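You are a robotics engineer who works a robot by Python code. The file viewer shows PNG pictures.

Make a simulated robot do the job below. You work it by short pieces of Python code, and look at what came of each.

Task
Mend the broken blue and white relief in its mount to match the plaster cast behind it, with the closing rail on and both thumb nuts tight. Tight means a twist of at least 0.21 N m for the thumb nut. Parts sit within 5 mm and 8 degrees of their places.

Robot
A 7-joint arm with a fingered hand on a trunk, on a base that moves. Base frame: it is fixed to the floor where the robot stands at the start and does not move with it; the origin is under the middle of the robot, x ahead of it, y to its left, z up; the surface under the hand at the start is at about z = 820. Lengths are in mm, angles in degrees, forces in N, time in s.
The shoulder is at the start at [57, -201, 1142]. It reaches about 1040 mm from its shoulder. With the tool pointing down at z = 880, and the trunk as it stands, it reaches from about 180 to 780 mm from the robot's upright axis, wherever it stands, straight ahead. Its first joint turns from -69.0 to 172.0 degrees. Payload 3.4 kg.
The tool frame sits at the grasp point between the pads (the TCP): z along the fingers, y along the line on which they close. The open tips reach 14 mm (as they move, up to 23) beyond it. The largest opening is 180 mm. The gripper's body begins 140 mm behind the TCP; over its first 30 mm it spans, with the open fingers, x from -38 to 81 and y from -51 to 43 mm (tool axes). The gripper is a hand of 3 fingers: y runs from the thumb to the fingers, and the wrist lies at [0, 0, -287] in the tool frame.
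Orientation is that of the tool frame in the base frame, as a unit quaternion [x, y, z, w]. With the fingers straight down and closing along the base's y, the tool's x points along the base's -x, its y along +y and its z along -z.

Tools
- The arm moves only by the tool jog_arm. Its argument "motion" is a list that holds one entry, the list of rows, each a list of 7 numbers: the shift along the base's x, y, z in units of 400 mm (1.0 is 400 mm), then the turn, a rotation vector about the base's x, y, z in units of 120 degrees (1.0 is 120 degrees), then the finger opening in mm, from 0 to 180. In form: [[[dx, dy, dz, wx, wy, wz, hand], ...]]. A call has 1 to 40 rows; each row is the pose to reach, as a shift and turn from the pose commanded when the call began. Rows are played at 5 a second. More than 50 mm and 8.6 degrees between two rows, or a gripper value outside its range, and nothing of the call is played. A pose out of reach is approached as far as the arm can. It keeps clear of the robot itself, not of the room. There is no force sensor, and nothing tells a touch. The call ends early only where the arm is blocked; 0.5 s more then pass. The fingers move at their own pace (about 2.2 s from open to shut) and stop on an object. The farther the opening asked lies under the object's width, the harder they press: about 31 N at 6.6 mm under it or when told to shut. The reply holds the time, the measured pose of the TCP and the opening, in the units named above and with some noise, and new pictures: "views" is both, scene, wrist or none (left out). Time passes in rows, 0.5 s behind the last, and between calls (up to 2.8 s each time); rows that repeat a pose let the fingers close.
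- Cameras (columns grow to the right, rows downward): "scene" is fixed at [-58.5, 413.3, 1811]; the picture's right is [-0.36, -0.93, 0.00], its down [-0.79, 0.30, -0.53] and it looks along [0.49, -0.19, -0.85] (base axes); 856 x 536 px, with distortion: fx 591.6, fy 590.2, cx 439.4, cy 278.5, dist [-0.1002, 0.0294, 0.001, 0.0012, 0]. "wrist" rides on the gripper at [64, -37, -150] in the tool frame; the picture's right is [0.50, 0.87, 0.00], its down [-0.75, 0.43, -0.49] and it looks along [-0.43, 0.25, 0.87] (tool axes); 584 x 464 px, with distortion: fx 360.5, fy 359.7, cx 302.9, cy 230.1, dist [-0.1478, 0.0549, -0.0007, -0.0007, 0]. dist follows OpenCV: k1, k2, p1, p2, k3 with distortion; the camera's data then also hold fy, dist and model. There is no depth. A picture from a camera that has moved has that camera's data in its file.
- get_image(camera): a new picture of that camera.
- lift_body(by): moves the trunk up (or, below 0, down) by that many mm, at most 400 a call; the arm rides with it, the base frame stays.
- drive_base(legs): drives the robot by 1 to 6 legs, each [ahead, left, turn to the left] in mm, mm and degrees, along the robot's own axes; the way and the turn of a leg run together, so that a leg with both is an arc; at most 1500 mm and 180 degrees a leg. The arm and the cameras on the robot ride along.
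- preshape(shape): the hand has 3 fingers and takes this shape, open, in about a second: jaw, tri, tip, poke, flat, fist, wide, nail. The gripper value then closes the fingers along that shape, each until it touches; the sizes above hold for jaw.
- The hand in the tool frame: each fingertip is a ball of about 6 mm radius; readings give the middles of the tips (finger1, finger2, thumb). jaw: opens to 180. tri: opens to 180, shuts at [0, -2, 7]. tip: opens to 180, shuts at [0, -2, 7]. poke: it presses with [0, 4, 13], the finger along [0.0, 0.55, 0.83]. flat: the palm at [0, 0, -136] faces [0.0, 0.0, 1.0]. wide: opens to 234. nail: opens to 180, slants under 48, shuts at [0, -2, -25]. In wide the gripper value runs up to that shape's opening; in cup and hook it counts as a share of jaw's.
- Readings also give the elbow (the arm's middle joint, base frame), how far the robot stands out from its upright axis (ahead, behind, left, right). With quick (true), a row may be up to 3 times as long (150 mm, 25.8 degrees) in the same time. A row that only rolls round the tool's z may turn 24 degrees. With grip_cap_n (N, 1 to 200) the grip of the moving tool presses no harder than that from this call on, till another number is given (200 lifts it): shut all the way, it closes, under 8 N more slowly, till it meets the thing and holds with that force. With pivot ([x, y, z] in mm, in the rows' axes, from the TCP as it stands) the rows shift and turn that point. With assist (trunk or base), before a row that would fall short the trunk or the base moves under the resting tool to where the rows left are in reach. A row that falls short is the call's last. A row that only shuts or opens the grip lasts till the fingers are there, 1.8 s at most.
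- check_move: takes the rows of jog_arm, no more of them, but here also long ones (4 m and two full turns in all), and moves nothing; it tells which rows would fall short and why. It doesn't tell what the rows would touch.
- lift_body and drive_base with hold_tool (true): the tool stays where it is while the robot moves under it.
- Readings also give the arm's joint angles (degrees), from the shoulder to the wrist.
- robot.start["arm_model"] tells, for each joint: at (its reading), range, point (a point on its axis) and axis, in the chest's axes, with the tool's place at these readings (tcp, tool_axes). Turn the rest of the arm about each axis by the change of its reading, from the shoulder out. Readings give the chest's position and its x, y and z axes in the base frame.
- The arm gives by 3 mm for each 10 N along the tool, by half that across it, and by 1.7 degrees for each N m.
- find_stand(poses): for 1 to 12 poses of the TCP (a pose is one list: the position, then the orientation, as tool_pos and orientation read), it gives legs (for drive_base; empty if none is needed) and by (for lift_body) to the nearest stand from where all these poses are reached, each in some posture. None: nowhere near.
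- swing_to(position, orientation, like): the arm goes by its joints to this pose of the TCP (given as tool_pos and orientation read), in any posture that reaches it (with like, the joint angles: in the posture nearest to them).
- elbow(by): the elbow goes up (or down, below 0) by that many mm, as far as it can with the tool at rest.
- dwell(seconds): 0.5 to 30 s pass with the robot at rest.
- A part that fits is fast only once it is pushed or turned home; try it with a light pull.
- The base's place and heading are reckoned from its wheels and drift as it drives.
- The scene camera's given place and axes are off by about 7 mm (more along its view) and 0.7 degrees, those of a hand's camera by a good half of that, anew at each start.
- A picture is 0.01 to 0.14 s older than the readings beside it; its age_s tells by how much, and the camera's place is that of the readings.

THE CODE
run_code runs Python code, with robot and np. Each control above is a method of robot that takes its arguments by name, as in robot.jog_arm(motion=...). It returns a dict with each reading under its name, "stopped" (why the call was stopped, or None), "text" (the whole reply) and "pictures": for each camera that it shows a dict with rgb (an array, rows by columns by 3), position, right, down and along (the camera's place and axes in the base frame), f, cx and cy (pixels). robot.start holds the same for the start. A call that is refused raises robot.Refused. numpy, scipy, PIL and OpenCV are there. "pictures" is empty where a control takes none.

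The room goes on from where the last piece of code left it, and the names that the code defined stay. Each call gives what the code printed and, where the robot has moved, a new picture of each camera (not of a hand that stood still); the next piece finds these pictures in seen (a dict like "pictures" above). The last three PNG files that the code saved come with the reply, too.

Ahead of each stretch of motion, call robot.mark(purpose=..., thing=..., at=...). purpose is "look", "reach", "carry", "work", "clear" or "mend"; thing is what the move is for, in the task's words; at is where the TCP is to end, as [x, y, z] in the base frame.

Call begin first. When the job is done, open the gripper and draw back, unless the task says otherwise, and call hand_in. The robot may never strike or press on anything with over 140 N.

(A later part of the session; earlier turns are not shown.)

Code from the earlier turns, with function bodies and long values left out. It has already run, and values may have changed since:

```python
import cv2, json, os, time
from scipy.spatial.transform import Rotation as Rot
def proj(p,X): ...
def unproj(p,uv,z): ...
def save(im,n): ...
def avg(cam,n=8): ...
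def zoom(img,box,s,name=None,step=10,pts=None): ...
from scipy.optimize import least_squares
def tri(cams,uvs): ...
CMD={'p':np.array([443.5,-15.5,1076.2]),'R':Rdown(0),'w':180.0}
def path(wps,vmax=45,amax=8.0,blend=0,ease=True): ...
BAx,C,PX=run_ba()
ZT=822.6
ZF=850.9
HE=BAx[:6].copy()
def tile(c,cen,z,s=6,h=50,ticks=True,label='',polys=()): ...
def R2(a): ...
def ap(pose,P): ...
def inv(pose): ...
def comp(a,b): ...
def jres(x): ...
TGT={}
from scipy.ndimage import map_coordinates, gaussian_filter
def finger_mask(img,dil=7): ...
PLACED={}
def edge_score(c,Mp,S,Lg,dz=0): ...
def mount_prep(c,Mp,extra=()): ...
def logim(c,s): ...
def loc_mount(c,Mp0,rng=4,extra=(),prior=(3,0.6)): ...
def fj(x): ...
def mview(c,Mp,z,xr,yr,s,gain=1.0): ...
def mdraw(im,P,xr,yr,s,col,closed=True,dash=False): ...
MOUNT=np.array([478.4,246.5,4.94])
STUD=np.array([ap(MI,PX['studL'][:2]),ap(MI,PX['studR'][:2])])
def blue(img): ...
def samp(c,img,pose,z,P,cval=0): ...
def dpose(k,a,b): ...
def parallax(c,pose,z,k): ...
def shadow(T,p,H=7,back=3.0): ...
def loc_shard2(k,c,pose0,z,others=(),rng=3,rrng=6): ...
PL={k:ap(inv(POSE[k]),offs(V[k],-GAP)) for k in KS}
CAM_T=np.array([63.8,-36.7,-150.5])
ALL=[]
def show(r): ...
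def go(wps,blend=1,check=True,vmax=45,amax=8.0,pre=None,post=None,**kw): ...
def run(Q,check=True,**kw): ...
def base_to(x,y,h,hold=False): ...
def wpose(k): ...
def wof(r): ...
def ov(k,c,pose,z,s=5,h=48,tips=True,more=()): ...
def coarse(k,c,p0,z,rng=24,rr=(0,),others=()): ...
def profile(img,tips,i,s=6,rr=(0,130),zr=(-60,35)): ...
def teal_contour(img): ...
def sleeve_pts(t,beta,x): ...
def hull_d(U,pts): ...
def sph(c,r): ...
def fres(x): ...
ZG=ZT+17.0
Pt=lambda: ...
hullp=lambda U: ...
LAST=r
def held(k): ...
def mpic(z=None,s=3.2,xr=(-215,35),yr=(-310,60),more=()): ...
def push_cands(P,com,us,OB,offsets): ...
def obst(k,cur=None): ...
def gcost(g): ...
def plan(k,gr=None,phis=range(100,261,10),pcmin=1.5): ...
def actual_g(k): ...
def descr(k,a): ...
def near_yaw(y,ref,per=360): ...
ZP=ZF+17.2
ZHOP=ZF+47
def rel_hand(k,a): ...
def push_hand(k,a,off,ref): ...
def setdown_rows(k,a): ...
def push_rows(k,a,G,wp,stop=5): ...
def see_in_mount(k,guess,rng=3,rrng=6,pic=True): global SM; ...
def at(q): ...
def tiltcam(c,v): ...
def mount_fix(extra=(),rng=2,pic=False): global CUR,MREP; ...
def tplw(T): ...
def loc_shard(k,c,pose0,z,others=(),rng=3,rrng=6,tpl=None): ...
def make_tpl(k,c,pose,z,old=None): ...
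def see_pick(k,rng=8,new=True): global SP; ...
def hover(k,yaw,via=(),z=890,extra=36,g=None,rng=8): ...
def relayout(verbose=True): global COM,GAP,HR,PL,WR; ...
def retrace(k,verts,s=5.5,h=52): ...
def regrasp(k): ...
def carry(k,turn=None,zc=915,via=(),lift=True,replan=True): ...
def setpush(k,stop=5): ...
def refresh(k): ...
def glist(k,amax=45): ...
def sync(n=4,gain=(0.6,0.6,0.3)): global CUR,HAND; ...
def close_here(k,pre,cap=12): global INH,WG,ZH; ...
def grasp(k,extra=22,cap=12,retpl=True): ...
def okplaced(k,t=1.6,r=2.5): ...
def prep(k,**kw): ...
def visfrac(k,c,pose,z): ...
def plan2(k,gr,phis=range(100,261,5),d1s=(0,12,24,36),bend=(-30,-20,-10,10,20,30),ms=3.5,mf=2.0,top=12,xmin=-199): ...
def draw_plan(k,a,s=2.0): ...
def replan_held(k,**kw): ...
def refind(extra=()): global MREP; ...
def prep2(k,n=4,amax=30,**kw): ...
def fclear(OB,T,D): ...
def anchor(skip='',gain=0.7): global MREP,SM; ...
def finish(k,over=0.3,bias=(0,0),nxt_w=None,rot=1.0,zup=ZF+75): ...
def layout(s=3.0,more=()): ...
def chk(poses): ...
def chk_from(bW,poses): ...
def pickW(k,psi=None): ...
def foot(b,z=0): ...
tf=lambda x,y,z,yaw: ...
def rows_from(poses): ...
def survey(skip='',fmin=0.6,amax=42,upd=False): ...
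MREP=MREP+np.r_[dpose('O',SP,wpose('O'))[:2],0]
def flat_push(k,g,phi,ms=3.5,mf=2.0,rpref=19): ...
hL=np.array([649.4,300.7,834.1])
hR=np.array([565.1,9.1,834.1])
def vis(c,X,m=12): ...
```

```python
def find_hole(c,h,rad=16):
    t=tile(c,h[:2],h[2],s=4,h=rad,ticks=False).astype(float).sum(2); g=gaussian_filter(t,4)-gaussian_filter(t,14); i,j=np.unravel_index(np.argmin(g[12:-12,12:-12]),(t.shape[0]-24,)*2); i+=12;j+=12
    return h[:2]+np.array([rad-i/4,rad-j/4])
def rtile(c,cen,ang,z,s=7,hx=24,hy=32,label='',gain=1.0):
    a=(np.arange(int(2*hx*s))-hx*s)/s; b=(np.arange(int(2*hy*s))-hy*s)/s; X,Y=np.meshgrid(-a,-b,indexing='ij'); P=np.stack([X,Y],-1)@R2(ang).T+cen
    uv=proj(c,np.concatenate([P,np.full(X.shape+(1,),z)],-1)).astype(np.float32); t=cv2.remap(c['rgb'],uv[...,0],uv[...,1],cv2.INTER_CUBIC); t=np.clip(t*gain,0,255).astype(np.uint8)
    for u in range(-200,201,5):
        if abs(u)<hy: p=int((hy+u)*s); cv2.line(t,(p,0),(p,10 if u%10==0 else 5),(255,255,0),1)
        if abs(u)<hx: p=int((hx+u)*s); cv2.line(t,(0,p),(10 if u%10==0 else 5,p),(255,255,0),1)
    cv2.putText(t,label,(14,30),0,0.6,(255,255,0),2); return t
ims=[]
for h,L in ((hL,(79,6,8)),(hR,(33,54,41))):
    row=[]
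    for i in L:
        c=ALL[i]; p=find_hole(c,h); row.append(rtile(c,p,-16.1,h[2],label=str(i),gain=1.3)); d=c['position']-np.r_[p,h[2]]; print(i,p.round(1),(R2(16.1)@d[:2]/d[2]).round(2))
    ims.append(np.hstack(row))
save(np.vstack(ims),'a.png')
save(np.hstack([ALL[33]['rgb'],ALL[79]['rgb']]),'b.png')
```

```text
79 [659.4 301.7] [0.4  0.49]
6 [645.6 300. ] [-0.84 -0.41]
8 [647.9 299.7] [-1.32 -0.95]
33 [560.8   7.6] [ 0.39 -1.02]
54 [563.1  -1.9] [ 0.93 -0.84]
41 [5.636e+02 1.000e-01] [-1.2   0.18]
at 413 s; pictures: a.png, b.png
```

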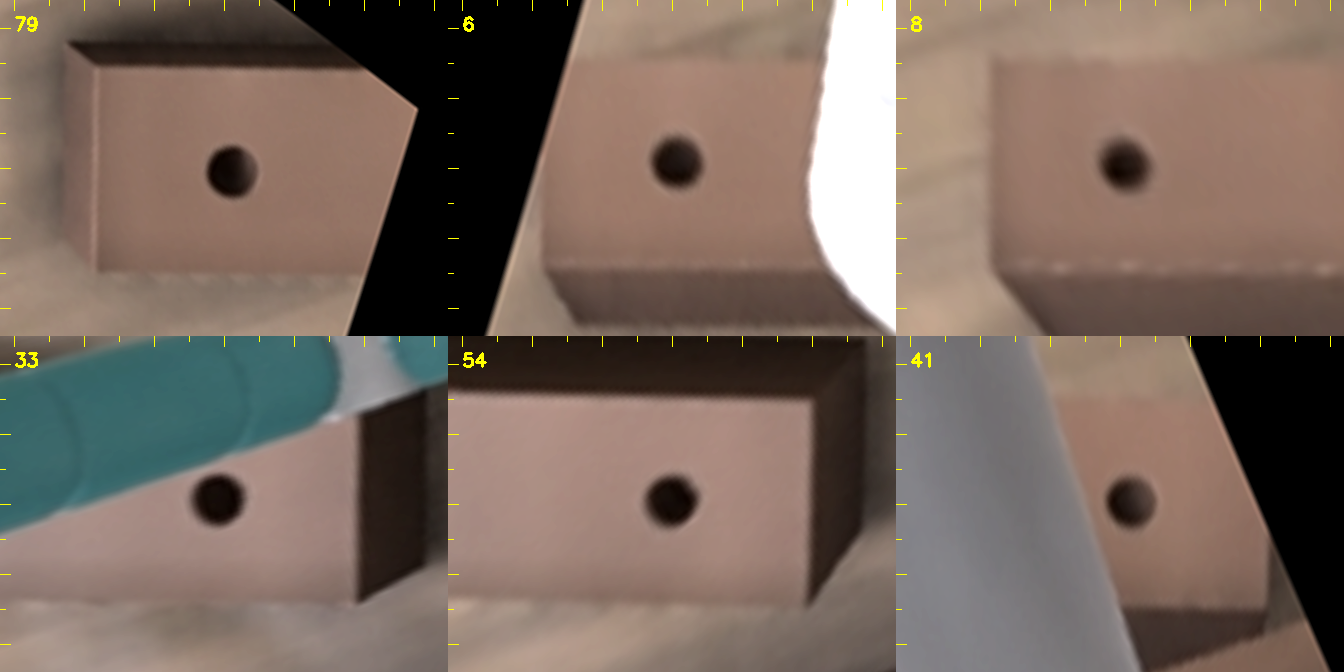

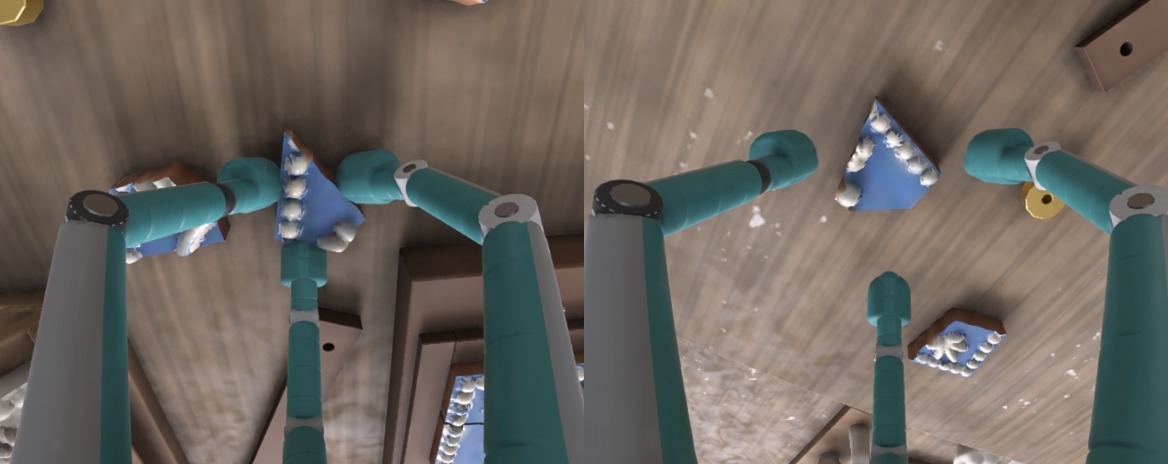

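```python
S_,_=avg('scene',8); SC=dict(C['S']); SC['rgb']=S_['rgb']
zoom(SC['rgb'],(335,160,535,275),6,'a.png',10)
X=np.array([680,130,850.]); L=[(round(np.linalg.norm(X-c['position'])),i) for i,c in enumerate(ALL) if vis(c,X,30)]; print(sorted(L)[:14])
save(np.vstack([np.hstack([ALL[i]['rgb'] for _,i in sorted(L)[j:j+2]]) for j in (0,2)]),'b.png')
```

```text
[(357, 53), (363, 32), (363, 41), (374, 12), (377, 40), (379, 6), (389, 9), (392, 7), (394, 42), (431, 66), (451, 73)]
at 413 s; pictures: a.png, b.png
```

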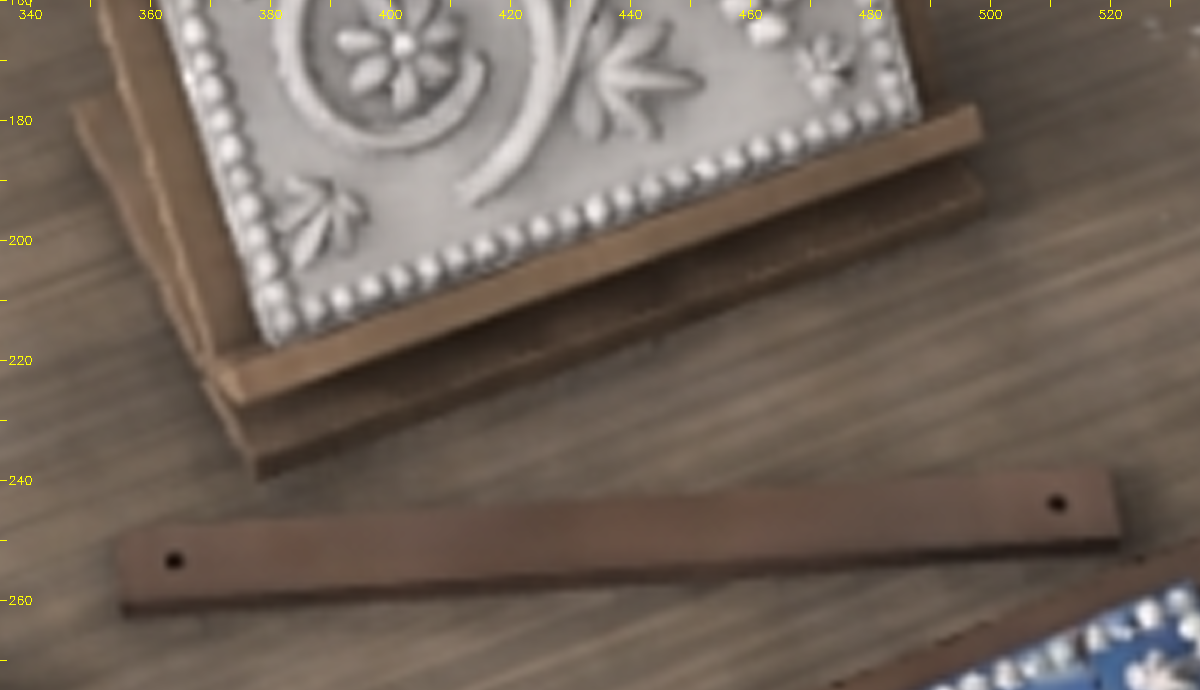

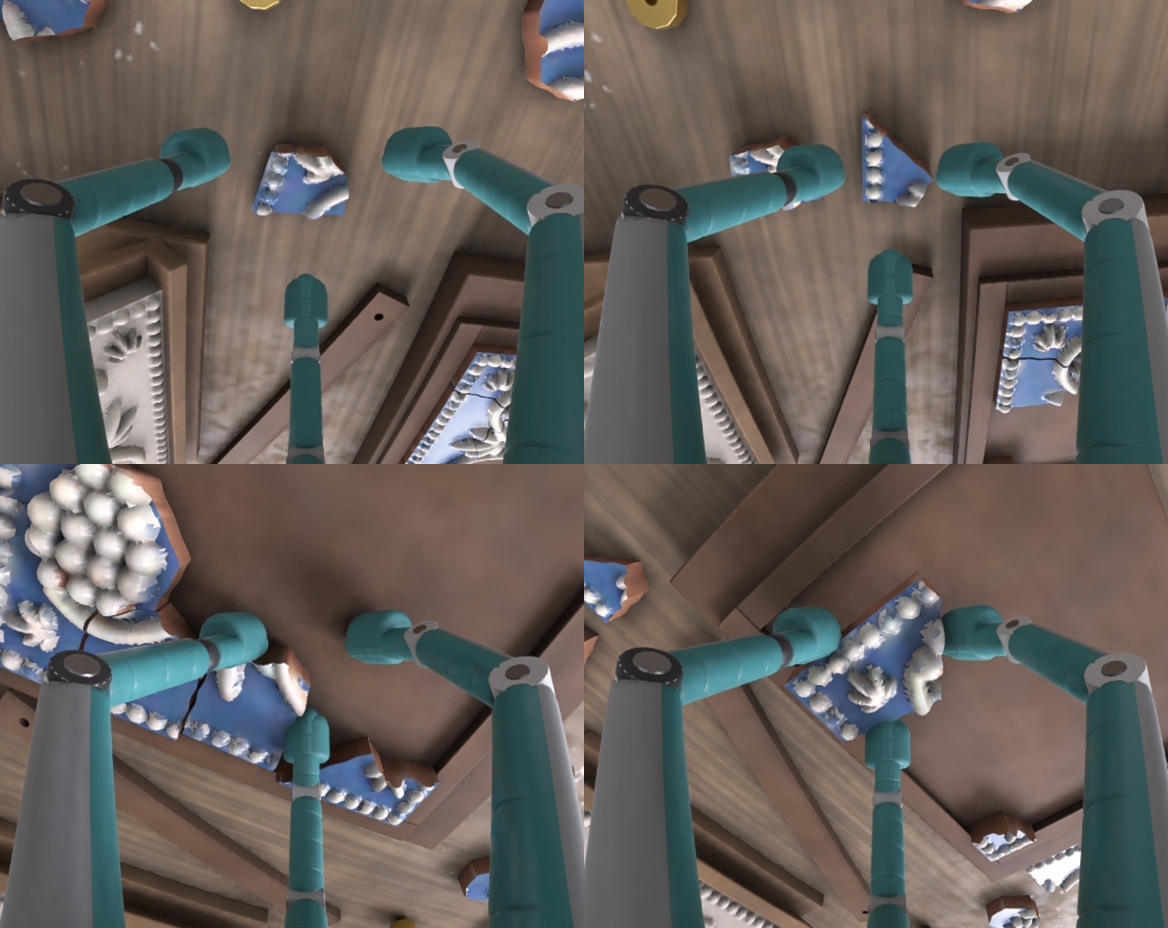

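```python
for px in ((378,240),(499.5,194.5)): print('base front bottom',unproj(SC,np.array(px,float),ZT).round())
for nm,a,b in (('ledge top front R',(497.5,177.3),(187,263)),('ledge low front R',(499,183),(187,256)),('base top R',(498.5,189),(208,240))): print(nm,tri([SC,ALL[53]],[a,b]).round())
for z in (860,870,880): print(z,[unproj(SC,np.array(px,float),z).round().tolist() for px in ((375,227),(499,183),(374,221.5),(497.5,177.3))])
print([unproj(SC,np.array(px,float),834).round(1).tolist() for px in ((364,253.3),(511,243.8))])
print(CAM_T,HE, ZG-ZT, ZP-ZF, ZHOP-ZF)
zoom(SC['rgb'],(400,220,640,430),5,'a.png',10)
```

```text
base front bottom [681. 262. 823.]
base front bottom [706. -28. 823.]
ledge top front R [713. -30. 860.]
ledge low front R [711. -30. 849.]
base top R [705. -31. 831.]
860 [[687.0, 263.0, 860.0], [707.0, -24.0, 860.0], [702.0, 261.0, 860.0], [724.0, -28.0, 860.0]]
870 [[679.0, 265.0, 870.0], [699.0, -20.0, 870.0], [694.0, 262.0, 870.0], [716.0, -24.0, 870.0]]
880 [[671.0, 266.0, 880.0], [691.0, -15.0, 880.0], [686.0, 264.0, 880.0], [707.0, -19.0, 880.0]]
[[650.2, 300.9, 834.0], [565.3, 10.1, 834.0]]
[  63.8  -36.7 -150.5] [-1.59752553 -0.18820342  0.58205956 -0.36070203  0.10339157  0.26440623] 17.0 17.200000000000045 47.0
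at 413 s; pictures: a.png
```

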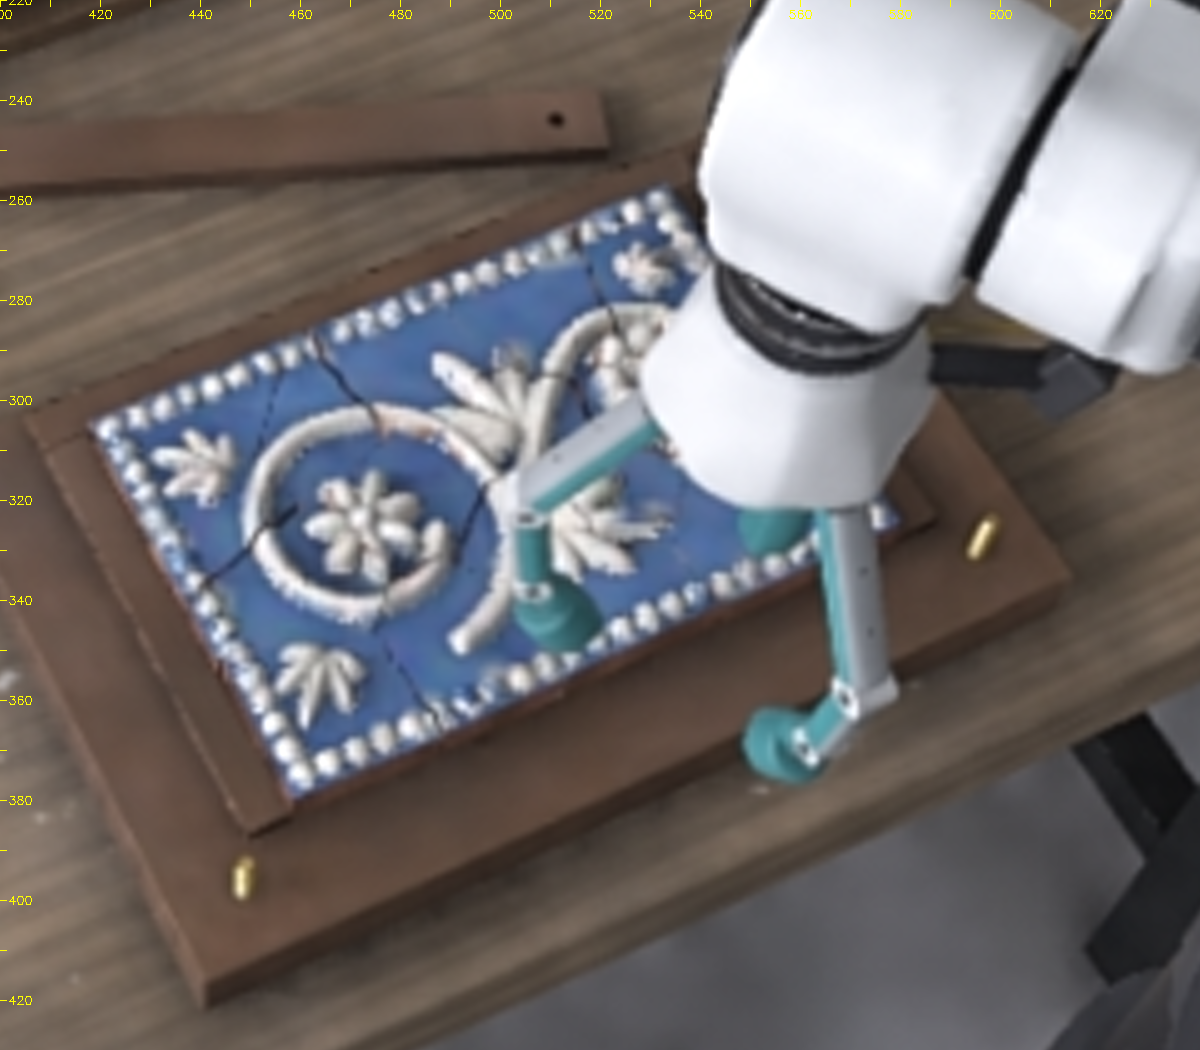

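```python
def side_view(c,P,z0=ZF-6,z1=ZF+32,s=12,h=14):
    d=c['position'][:2]-P; e=np.array([-d[1],d[0]])/np.linalg.norm(d); a=(np.arange(int(2*h*s))-h*s)/s; z=z1-np.arange(int((z1-z0)*s))/s
    Z,A=np.meshgrid(z,a,indexing='ij'); X=np.concatenate([P+A[...,None]*e,Z[...,None]],-1); uv=proj(c,X).astype(np.float32); t=cv2.remap(c['rgb'],uv[...,0],uv[...,1],cv2.INTER_CUBIC)
    for zz in range(0,31,5): y=int((z1-ZF-zz)*s); cv2.line(t,(0,y),(14,y),(255,255,0),1); cv2.putText(t,str(zz),(16,y+4),0,0.45,(255,255,0),1)
    cv2.line(t,(int(h*s),0),(int(h*s),10),(255,255,0),1); return t
ims=[]; n=len(ALL)
for i in range(n-24,n):
    c=ALL[i]
    for j in (0,1):
        P=ap(MREP,np.array(STUD[j])); X=np.r_[P,ZF+12]
        if vis(c,X,25) and np.linalg.norm(X-c['position'])<300:
            d=c['position']-X; an=np.degrees(np.arctan2(np.linalg.norm(d[:2]),d[2]))
            if an>25: t=side_view(c,P,s=9); cv2.putText(t,f'{i} {j} {an:.0f}',(60,20),0,0.6,(255,255,0),2); ims.append(t)
ims=ims[-10:]; ims+=[np.zeros_like(ims[0])]*(10-len(ims)); save(np.vstack([np.hstack(ims[:5]),np.hstack(ims[5:])]),'a.png'); print(n,STUD)
for i in range(n-24,n):
    c=ALL[i]; X=np.r_[ap(MREP,np.array(STUD[1])),ZF+12]
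    if vis(c,X,25): print(i,np.linalg.norm(X-c['position']).round(),proj(c,X[None]).round())
```

```text
101 [[-186.78062994   26.43459803]
 [-186.2928797  -277.09410218]]
81 198.0 [[187.  81.]]
82 162.0 [[187.  63.]]
83 219.0 [[218.  63.]]
90 373.0 [[162. 429.]]
98 212.0 [[101.  38.]]
at 413 s; pictures: a.png
```

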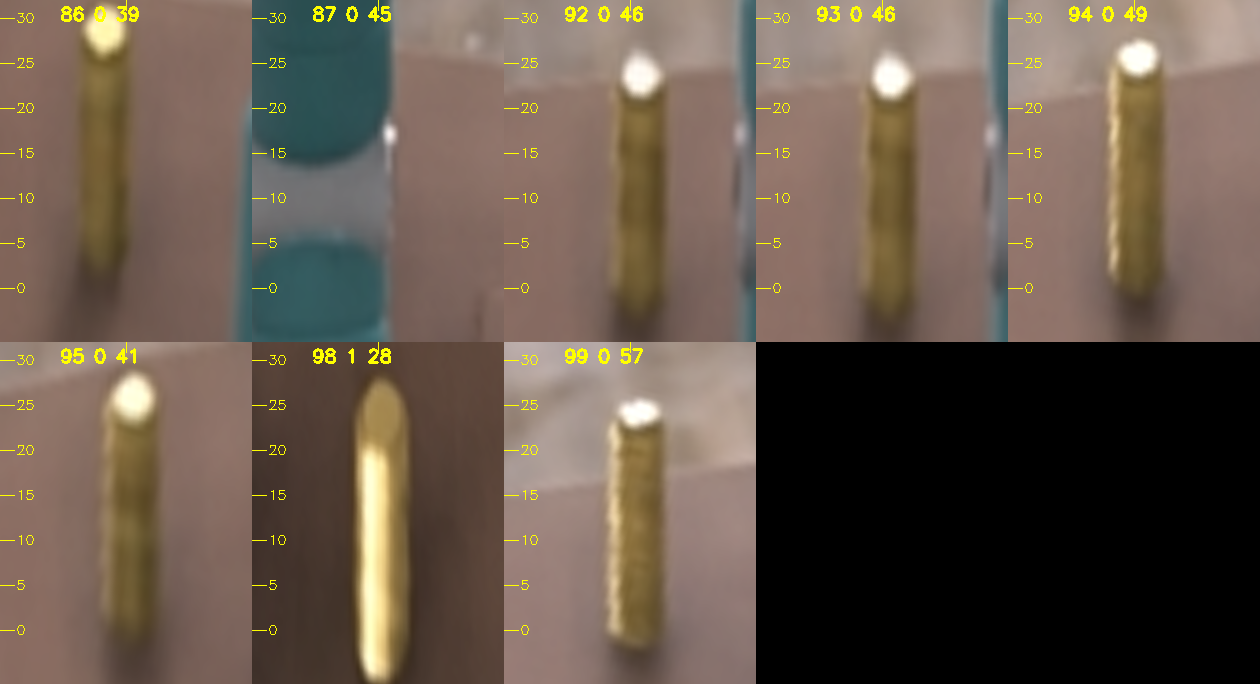

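```python
def hole_fit(c,xy,z,R0=3.7,it=3,sign=1):
    g=gaussian_filter(c['rgb'].astype(float).sum(2),0.5); xy=np.array(xy,float); an=np.radians(np.arange(0,360,10)); E=np.c_[np.cos(an),np.sin(an)]; rr=np.arange(R0-2.4,R0+2.4,0.05)
    from scipy.ndimage import map_coordinates
    for _ in range(it):
        P=xy+E[:,None]*rr[None,:,None]; uv=proj(c,np.concatenate([P,np.full(P.shape[:2]+(1,),z)],-1)); v=map_coordinates(g,[uv[...,1],uv[...,0]],order=3,mode='nearest')
        d=sign*np.gradient(gaussian_filter(v,(0,4)),axis=1); j=d.argmax(1); w=np.clip(d.max(1),0,None)**0.5; pts=xy+E*rr[j][:,None]
        o=least_squares(lambda q:w/w.mean()*(np.linalg.norm(pts-q[:2],axis=1)-q[2]),np.r_[xy,R0],loss='soft_l1',f_scale=0.15); xy=o.x[:2]
    hole_fit.r=o.x[2]; hole_fit.rms=np.sqrt(np.mean(o.fun**2)); return xy
from scipy.optimize import least_squares
ZRT=ZT+11.2
TWR=comp(MREP,inv(MOUNT)); HL=ap(TWR,hL[:2]); HR=ap(TWR,hR[:2])
def rail_pose(HL,HR): d=HL-HR; return np.r_[(HL+HR)/2,np.degrees(np.arctan2(d[1],d[0]))-90]   # x across (away), y along (left)
RP=rail_pose(HL,HR); GRIP=np.array([-6.9,-9.0,-30.0]); Hp=comp(RP,GRIP)
RT=rail_pose(*[np.array(s) for s in STUD]); Ht=comp(comp(MREP,RT),GRIP); print(RP,Hp,RT,Ht)
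t=chk([[*Hp[:2],924,Hp[2]],[*Hp[:2],ZT+13,Hp[2]],[*Hp[:2],915,Hp[2]],[*Ht[:2],920,Ht[2]],[*Ht[:2],880,Ht[2]]]); print(t)
if t.startswith('every'):
    robot.mark(purpose='reach',thing='closing rail',at=at(np.r_[Hp[:2],ZT+13]))
    go([(np.r_[Hp[:2],924],Hp[2],64)]); c=sync(6)
    a=hole_fit(c,find_hole(c,np.r_[HL,ZRT],10),ZRT); print(a-HL,hole_fit.r,hole_fit.rms); b=hole_fit(c,find_hole(c,np.r_[HR,ZRT],10),ZRT); print(b-HR,hole_fit.r,hole_fit.rms,np.linalg.norm(a-b))
    RP=rail_pose(a,b); print(RP); save(rtile(c,RP[:2],RP[2],ZRT,3.6,50,185),'a.png')
```

```text
[617.52391413 153.83092108 -16.71187419] [608.32731883 147.19521201 -46.71187419] [-1.86536755e+02 -1.25329752e+02  9.20703895e-02] [306.95084063  98.11501968 -25.55550502]
every row is in reach
fingertips at the last pose, as now bent (base frame): [[285.0, 132.0, 872.0], [348.0, 102.0, 872.0], [290.0, 62.0, 873.0]]
t 416.5 pos [609.6, 148.4, 923.9] w 64.0 q [48, 29, -67, 101, 55, -96, 41] 
  sync [609.  147.6 923.9] -46.66 err [ 1.1  0.6 -0.2] 0.1 tilt [-0.09 -0.04]
[ 0.55271726 -0.23111864] 3.550639447768329 0.06369030936408568
[-0.61236962 -0.60802703] 3.585259273387691 0.05265225810082443 304.2385422158881
[617.49408795 153.41134825 -16.90161096]
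at 416 s; pictures: scene, wrist, a.png
```

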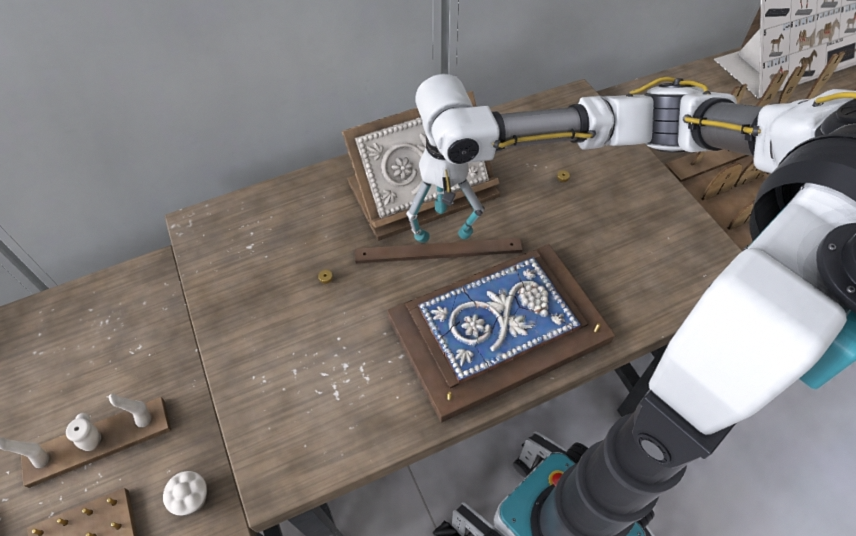

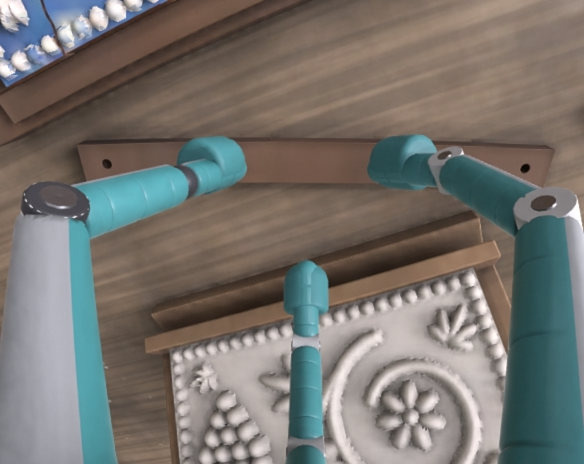

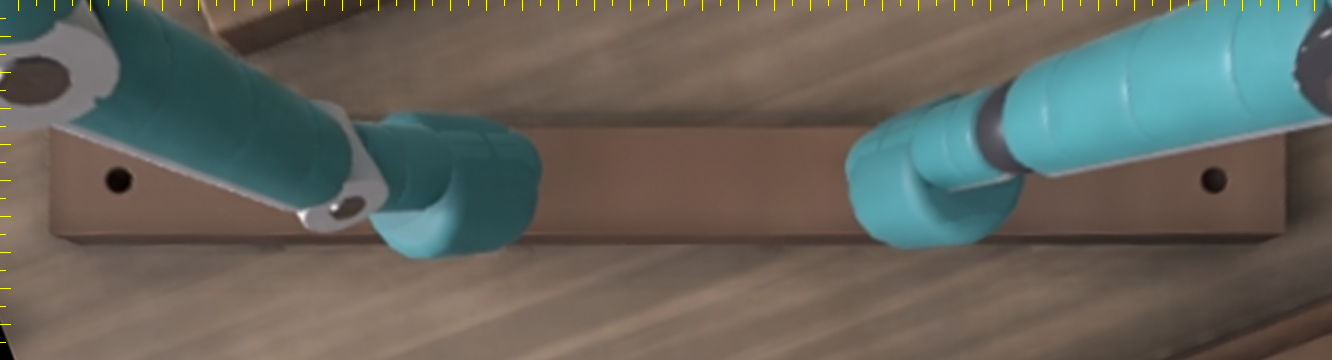

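```python
VH=CUR; GRIP=np.array([-7.0,-9.0,-30.0]); Hp=comp(RP,GRIP); zg=ZT+13.2
robot.mark(purpose='reach',thing='closing rail',at=at(np.r_[Hp[:2],zg]))
pre=path([(np.r_[Hp[:2],zg+35],Hp[2],64),(np.r_[Hp[:2],zg+8],Hp[2],64)],vmax=24,blend=0.8)+[np.r_[Hp[:2],zg+3,Hp[2],64],np.r_[Hp[:2],zg,Hp[2],64]]
run(pre+[pre[-1].copy(),np.r_[pre[-1][:4],0],np.r_[pre[-1][:4],0]],grip_cap_n=15); c=sync(6); print(LAST['fingertips'],LAST['width'])
save(rtile(c,RP[:2],RP[2],ZRT,3.6,50,185),'a.png')
```

```text
t 420.0 pos [608.7, 144.6, 835.9] w 29.0 q [44, 26, -70, 91, 49, -87, 37] 
  sync [608.1 145.9 835.8] -46.75 err [-0.1 -1.5  0.2] 0.3 tilt [-0.17 -0.08]
[[12.1, 2.8, 4.2], [-23.6, 16.3, 7.2], [0.1, -14.7, 5.6]] 29.0
at 420 s; pictures: scene, wrist, a.png
```

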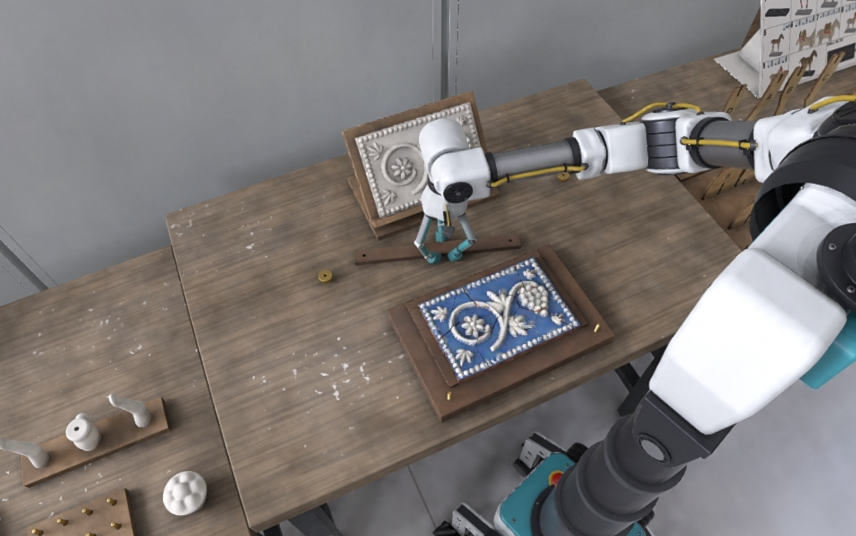

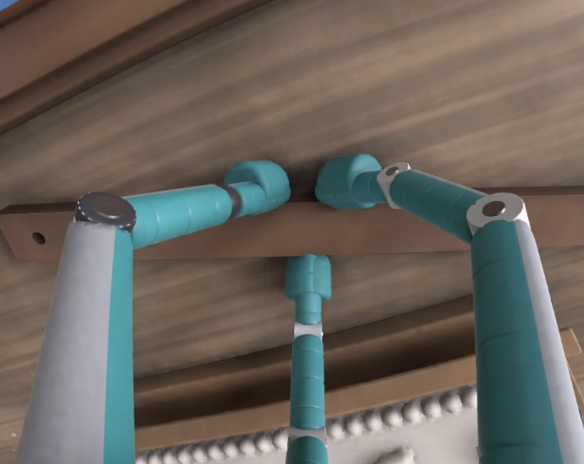

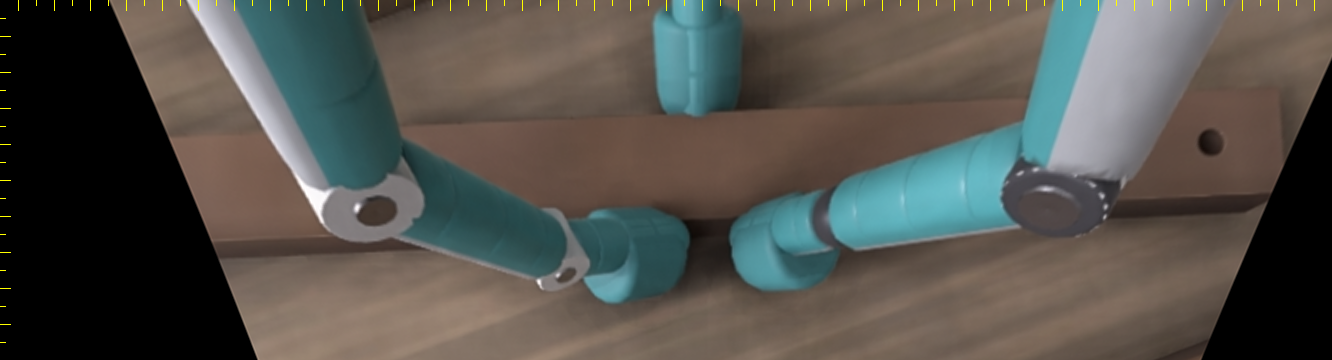

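```python
from scipy.ndimage import map_coordinates, gaussian_filter1d
RW,RTH,RHL,REND=29.8,11.0,152.0,171.5
def railX(v,P):
    """v: x,y,yaw,ztop,pitch(deg, left end up),roll(deg, far side up); P in rail frame (top face z=0)"""
    Rm=Rot.from_euler('ZXY',[v[2],v[4],-v[5]],degrees=True).as_matrix(); return np.asarray(P,float)@Rm.T+np.r_[v[:2],v[3]]
def hand_mask(c):
    m=finger_mask(c['rgb'],4); f=cv2.GaussianBlur(c['rgb'].astype(np.float32),(0,0),1)
    return m
def edge_pts(c,v,x,z,ys,rng=2.0,mask=None):
    rr=np.arange(-rng,rng+1e-6,0.05); im=np.log(c['rgb'].astype(float)+8); out=[]
    for y in ys:
        P=np.stack(np.broadcast_arrays(x+rr[None],y+np.linspace(-2,2,5)[:,None],z),-1); uv=proj(c,railX(v,P))
        if uv[...,0].min()<2 or uv[...,0].max()>581 or uv[...,1].min()<2 or uv[...,1].max()>461: continue
        if mask is not None and mask[uv[...,1].astype(int),uv[...,0].astype(int)].any(): continue
        s=np.stack([map_coordinates(c['rgb'][...,k].astype(float),[uv[...,1],uv[...,0]],order=1).mean(0) for k in range(3)],1)
        d=np.linalg.norm(gaussian_filter1d(s,7,axis=0,order=1,mode='nearest'),axis=1)*20; j=d.argmax()
        if 5<j<len(rr)-6: out.append((y,rr[j],d[j],*proj(c,railX(v,[[x+rr[j],y,z]]))[0]))
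    return np.array(out).reshape(-1,5)
KM=np.zeros((464,584),np.uint8)
for poly in ([(70,186),(140,186),(140,463),(12,463)],[(462,186),(534,186),(583,440),(583,463),(468,463)],[(370,155),(415,158),(480,190),(470,245),(385,205)]): cv2.fillPoly(KM,[np.array(poly)],1)
V0=CUR; m=hand_mask(V0)|(KM>0)
v=np.r_[RP[:2]+R2(RP[2])@[4,0],RP[2]+2.4,ZRT,0,0]
for it in range(2):
    A_=edge_pts(V0,v,RW/2,0,np.arange(-168,169,4),2.5,m); B_=edge_pts(V0,v,-RW/2,0,np.arange(-168,169,4),1.8,m); C_=edge_pts(V0,v,-RW/2,-RTH,np.arange(-168,169,4),1.8,m)
    k=np.polyfit(A_[:,0],A_[:,1],1); v[:2]+=R2(v[2])@[k[1],0]; v[2]-=np.degrees(k[0])
h=hole_fit(V0,find_hole(V0,railX(v,[0,-RHL,0]),10),ZRT); d=ap(inv(v[:3]),h)-[0,-RHL]; print('hole',d,hole_fit.r,hole_fit.rms); v[:2]+=R2(v[2])@[0,d[1]]
print(v, comp(inv(HAND),v[:3]))
for E in (A_,B_,C_): print(np.round(E[:,:3],2).tolist())
im=cv2.resize(V0['rgb'][150:300],None,fx=2.4,fy=2.4,interpolation=cv2.INTER_CUBIC)
for E,col in ((A_,(0,255,0)),(B_,(255,255,0)),(C_,(255,0,0))):
    for u in E[:,3:]: cv2.circle(im,(int((u[0]+.5)*2.4),int((u[1]-150+.5)*2.4)),1,col,-1)
pf,Rf=V0['tool']
for tp in LAST['fingertips']:
    X=pf+Rf@np.array(tp); u=proj(V0,X[None])[0]; cv2.circle(im,(int((u[0]+.5)*2.4),int((u[1]-150+.5)*2.4)),int(6*360/172*2.4),(255,255,255),1); print((X-[0,0,ZT]).round(1),ap(inv(v[:3]),X[:2]).round(1))
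save(im,'a.png')
```

```text
hole [0.25894515 0.60635803] 3.6074828454924424 0.09012892566184146
[620.87985782 152.98891188 -14.29706866 833.8          0.
   0.        ] [ 3.595004   14.11233686 32.45219409]
[[-168.0, 0.65, 7.2], [-164.0, 0.4, 10.94], [-160.0, 0.4, 5.44], [-156.0, -0.45, 6.4], [-152.0, -0.4, 6.87], [-92.0, 0.05, 16.54], [-88.0, -0.05, 16.82], [-84.0, -0.15, 17.4], [-80.0, -0.1, 15.87], [-76.0, -0.0, 15.72], [-72.0, -0.1, 11.89], [-68.0, -0.3, 13.26], [-64.0, -0.3, 11.03], [-60.0, -0.2, 8.82], [-56.0, -0.1, 12.66], [-52.0, -0.1, 14.84], [-48.0, -0.1, 13.98], [-44.0, -0.0, 17.78], [-40.0, -0.05, 18.89], [-36.0, -0.05, 23.09], [-32.0, 0.1, 39.0], [-28.0, 0.15, 58.97], [-24.0, 0.2, 57.14], [8.0, -0.35, 8.08], [12.0, -0.2, 10.95], [16.0, -0.1, 11.62], [20.0, 0.95, 8.83], [24.0, 0.8, 10.66], [28.0, -0.15, 13.56], [32.0, -0.05, 14.71], [36.0, -0.0, 16.44], [40.0, -0.1, 19.07], [44.0, -0.0, 25.7], [48.0, 0.1, 25.83], [52.0, 0.1, 21.41], [56.0, -0.05, 26.79], [60.0, 0.05, 31.98], [64.0, 0.1, 30.34], [120.0, -0.25, 13.34], [124.0, -0.15, 12.45], [128.0, -0.0, 13.66], [132.0, -0.15, 19.88]]
[[-160.0, 0.3, 55.27], [-156.0, 0.45, 49.91], [-152.0, 0.4, 41.32], [-148.0, 0.25, 52.04], [-144.0, 0.3, 43.26], [-140.0, 0.25, 34.45], [-136.0, 0.25, 40.31], [-12.0, 0.25, 36.83], [108.0, 0.15, 32.62], [112.0, 0.2, 34.22], [116.0, 0.15, 36.89], [120.0, 0.15, 41.52]]
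[[-168.0, -0.05, 46.29], [-164.0, -0.05, 39.16], [-160.0, -0.05, 40.0], [-156.0, -0.05, 40.01], [-152.0, -0.1, 41.65], [-148.0, -0.15, 38.31], [-144.0, -0.1, 34.14], [-140.0, -0.2, 32.09], [-12.0, 0.0, 10.9], [112.0, -0.1, 51.85], [116.0, -0.15, 44.98], [120.0, -0.1, 33.48], [124.0, -0.1, 40.48], [128.0, 0.0, 41.84]]
[601.9 156.7   9.1] [-19.3  -1.1]
[636.2 139.9   6. ] [18.  -8.9]
[597.3 135.9   7.7] [-18.6 -22.3]
at 420 s; pictures: a.png
```

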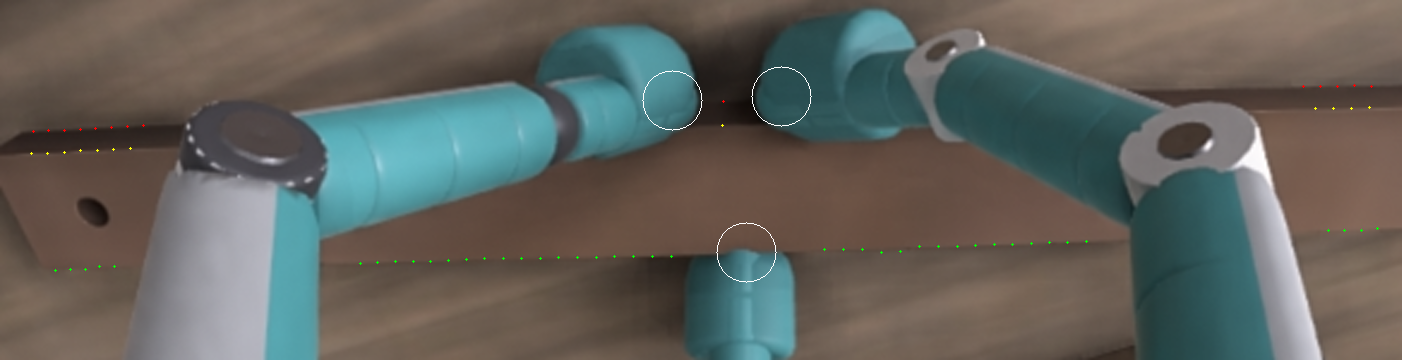

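```python
RW,RTH=29.55,11.8
def fit_rail(c,v,prior=(3,3,1.5,1.0,1.0,3.0),rng=2.0,scene=None,show=True):
    v0=np.array(v,float); v=v0.copy(); m=hand_mask(c)|(KM>0); ys=np.arange(-168,169,4)
    for it in range(3):
        Es=[(x,z,edge_pts(c,v,x,z,ys,rng if it==0 else 1.3,m)) for x,z in ((RW/2,0),(-RW/2,0),(-RW/2,-RTH))]
        X=railX(v,[0,-RHL,0]); h=hole_fit(c,find_hole(c,X,8) if it==0 else X[:2],X[2],3.6); hu=proj(c,np.r_[h,X[2]][None])[0]
        def res(q):
            r=[]
            for x,z,E in Es:
                if len(E): 
                    a=proj(c,railX(q,np.c_[np.full(len(E),x),E[:,0],np.full(len(E),z)])); b=proj(c,railX(q,np.c_[np.full(len(E),x),E[:,0]+1,np.full(len(E),z)])); t=b-a; t/=np.linalg.norm(t,axis=1)[:,None]; d=E[:,3:]-a
                    r.append((d[:,0]*t[:,1]-d[:,1]*t[:,0])/0.35*np.minimum(E[:,2]/20,1))
            r.append((proj(c,railX(q,[[0,-RHL,0]]))[0]-hu)/0.15); r.append((q-v0)/prior)
            return np.concatenate(r)
        o=least_squares(res,v,loss='soft_l1'); v=o.x
    sd=np.sqrt(np.diag(np.linalg.inv(o.jac.T@o.jac))); print('  rail',v.round(2),'moved',(v-v0).round(2),'sd',sd.round(2),'n',[len(E) for _,_,E in Es],'rms',np.sqrt(np.mean(o.fun**2)).round(2),'hole r',round(hole_fit.r,2))
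    if show:
        im=cv2.resize(c['rgb'][140:300],None,fx=2.4,fy=2.4,interpolation=cv2.INTER_CUBIC)
        for x,z,E in Es:
            for u in proj(c,railX(v,np.c_[np.full(len(E),x),E[:,0],np.full(len(E),z)])): cv2.circle(im,(int((u[0]+.5)*2.4),int((u[1]-140+.5)*2.4)),1,(0,255,0),-1)
        save(im,'a.png')
    return v
def to_tool(c,v):
    pf,Rf=c['tool']; Rm=Rot.from_euler('ZXY',[v[2],v[4],-v[5]],degrees=True).as_matrix(); return Rf.T@(np.r_[v[:2],v[3]]-pf),Rf.T@Rm
def from_tool(c,T):
    pf,Rf=c['tool']; p=pf+Rf@T[0]; e=Rot.from_matrix(Rf@T[1]).as_euler('ZXY',degrees=True); return np.r_[p[:2],e[0],p[2],e[1],-e[2]]
vfree=fit_rail(V0,v,show=False); v=fit_rail(V0,v,prior=(3,3,1.5,0.02,0.02,0.02)); RIN0=to_tool(V0,v); RIN=RIN0; RINF=to_tool(V0,vfree)
Ht=comp(comp(MREP,RT),inv(comp(inv(HAND),v[:3]))); print(Ht)
robot.mark(purpose='carry',thing='closing rail',at=at(np.r_[Ht[:2],ZF+32]))
p0=CMD['p'].copy(); run([np.r_[p0[:2],p0[2]+h,CMD['yaw'],0] for h in (3,9,15)]); c=sync(6); print(LAST['fingertips'],LAST['width'])
v1=fit_rail(c,from_tool(c,RIN))
```

```text
rail [ 6.2099e+02  1.5318e+02 -1.4300e+01  8.3391e+02 -3.0000e-02 -9.0000e-02] moved [ 0.11  0.19 -0.    0.11 -0.03 -0.09] sd [0.16 0.56 0.09 0.36 0.2  0.32] n [42, 14, 14] rms 0.51 hole r 3.61
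  rail [621.01 153.   -14.29 833.8   -0.    -0.  ] moved [ 0.13  0.01  0.01  0.   -0.   -0.  ] sd [0.04 0.1  0.02 0.02 0.02 0.02] n [43, 13, 14] rms 0.52 hole r 3.61
[303.21071409  96.79687919 -28.01409207]
t 421.2 pos [608.1, 146.6, 850.1] w 28.0 q [45, 27, -71, 93, 51, -88, 38] 
  sync [608.  146.2 850.7] -46.68 err [-0.2  0.5 -0.4] 0.1 tilt [-0.1  -0.06]
[[7.5, -2.3, 2.1], [-24.2, 18.7, 7.6], [0.3, -9.0, 3.7]] 28.0
  rail [ 6.2206e+02  1.5902e+02 -1.3930e+01  8.4862e+02  5.0000e-02  5.0600e+00] moved [ 1.16  5.71  0.3  -0.08  0.02  5.  ] sd [0.65 1.36 0.36 0.93 0.58 1.58] n [35, 12, 11] rms 0.67 hole r 4.84
at 421 s; pictures: scene, wrist, a.png
```

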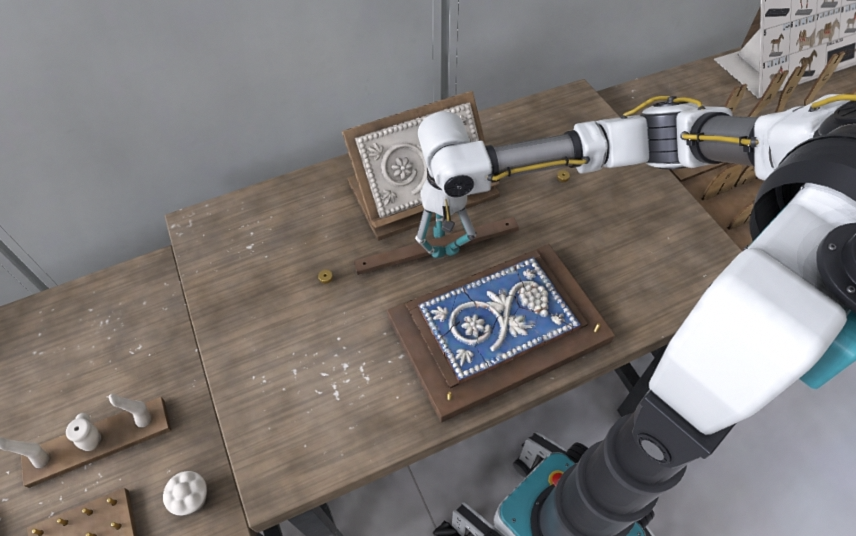

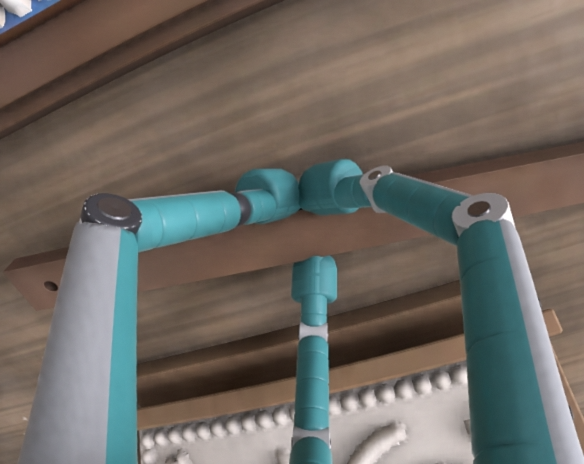

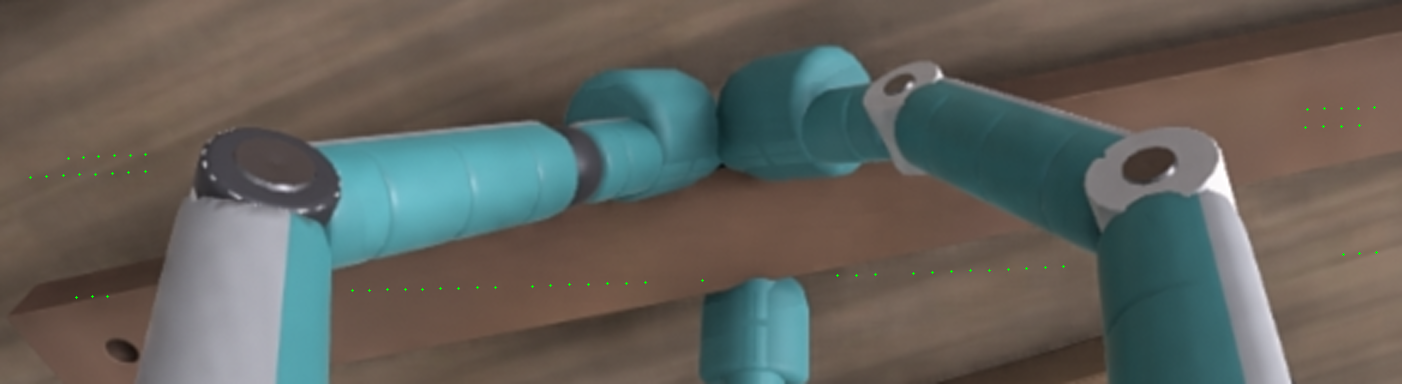

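```python
p0=CMD['p'].copy(); robot.mark(purpose='mend',thing='closing rail',at=at(np.r_[p0[:2],ZT+13.2]))
Q=[np.r_[p0[:2],ZT+13.2+h,CMD['yaw'],0] for h in (8,2.5,0.3,0)]+[np.r_[p0[:2],ZT+13.2,CMD['yaw'],66]]*2
run(Q); c=sync(6); print(LAST['fingertips'],LAST['width'])
save(rtile(c,RP[:2],RP[2]+12,ZRT,3.6,50,185),'b.png')
S_,_=avg('scene',6); SC['rgb']=S_['rgb']; zoom(SC['rgb'],(335,190,535,300),6,'c.png',10)
```

```text
t 423.7 pos [609.2, 146.8, 836.3] w 66.7 q [44, 26, -71, 91, 50, -87, 37] 
  sync [608.1 146.6 836.1] -46.69 err [0.1 0.7 0.9] -0.0 tilt [-0.16 -0.08]
[[34.9, 20.2, 6.6], [-36.6, 20.7, 6.5], [-0.2, -39.8, 7.2]] 66.7
at 424 s; pictures: scene, wrist, b.png, c.png
```

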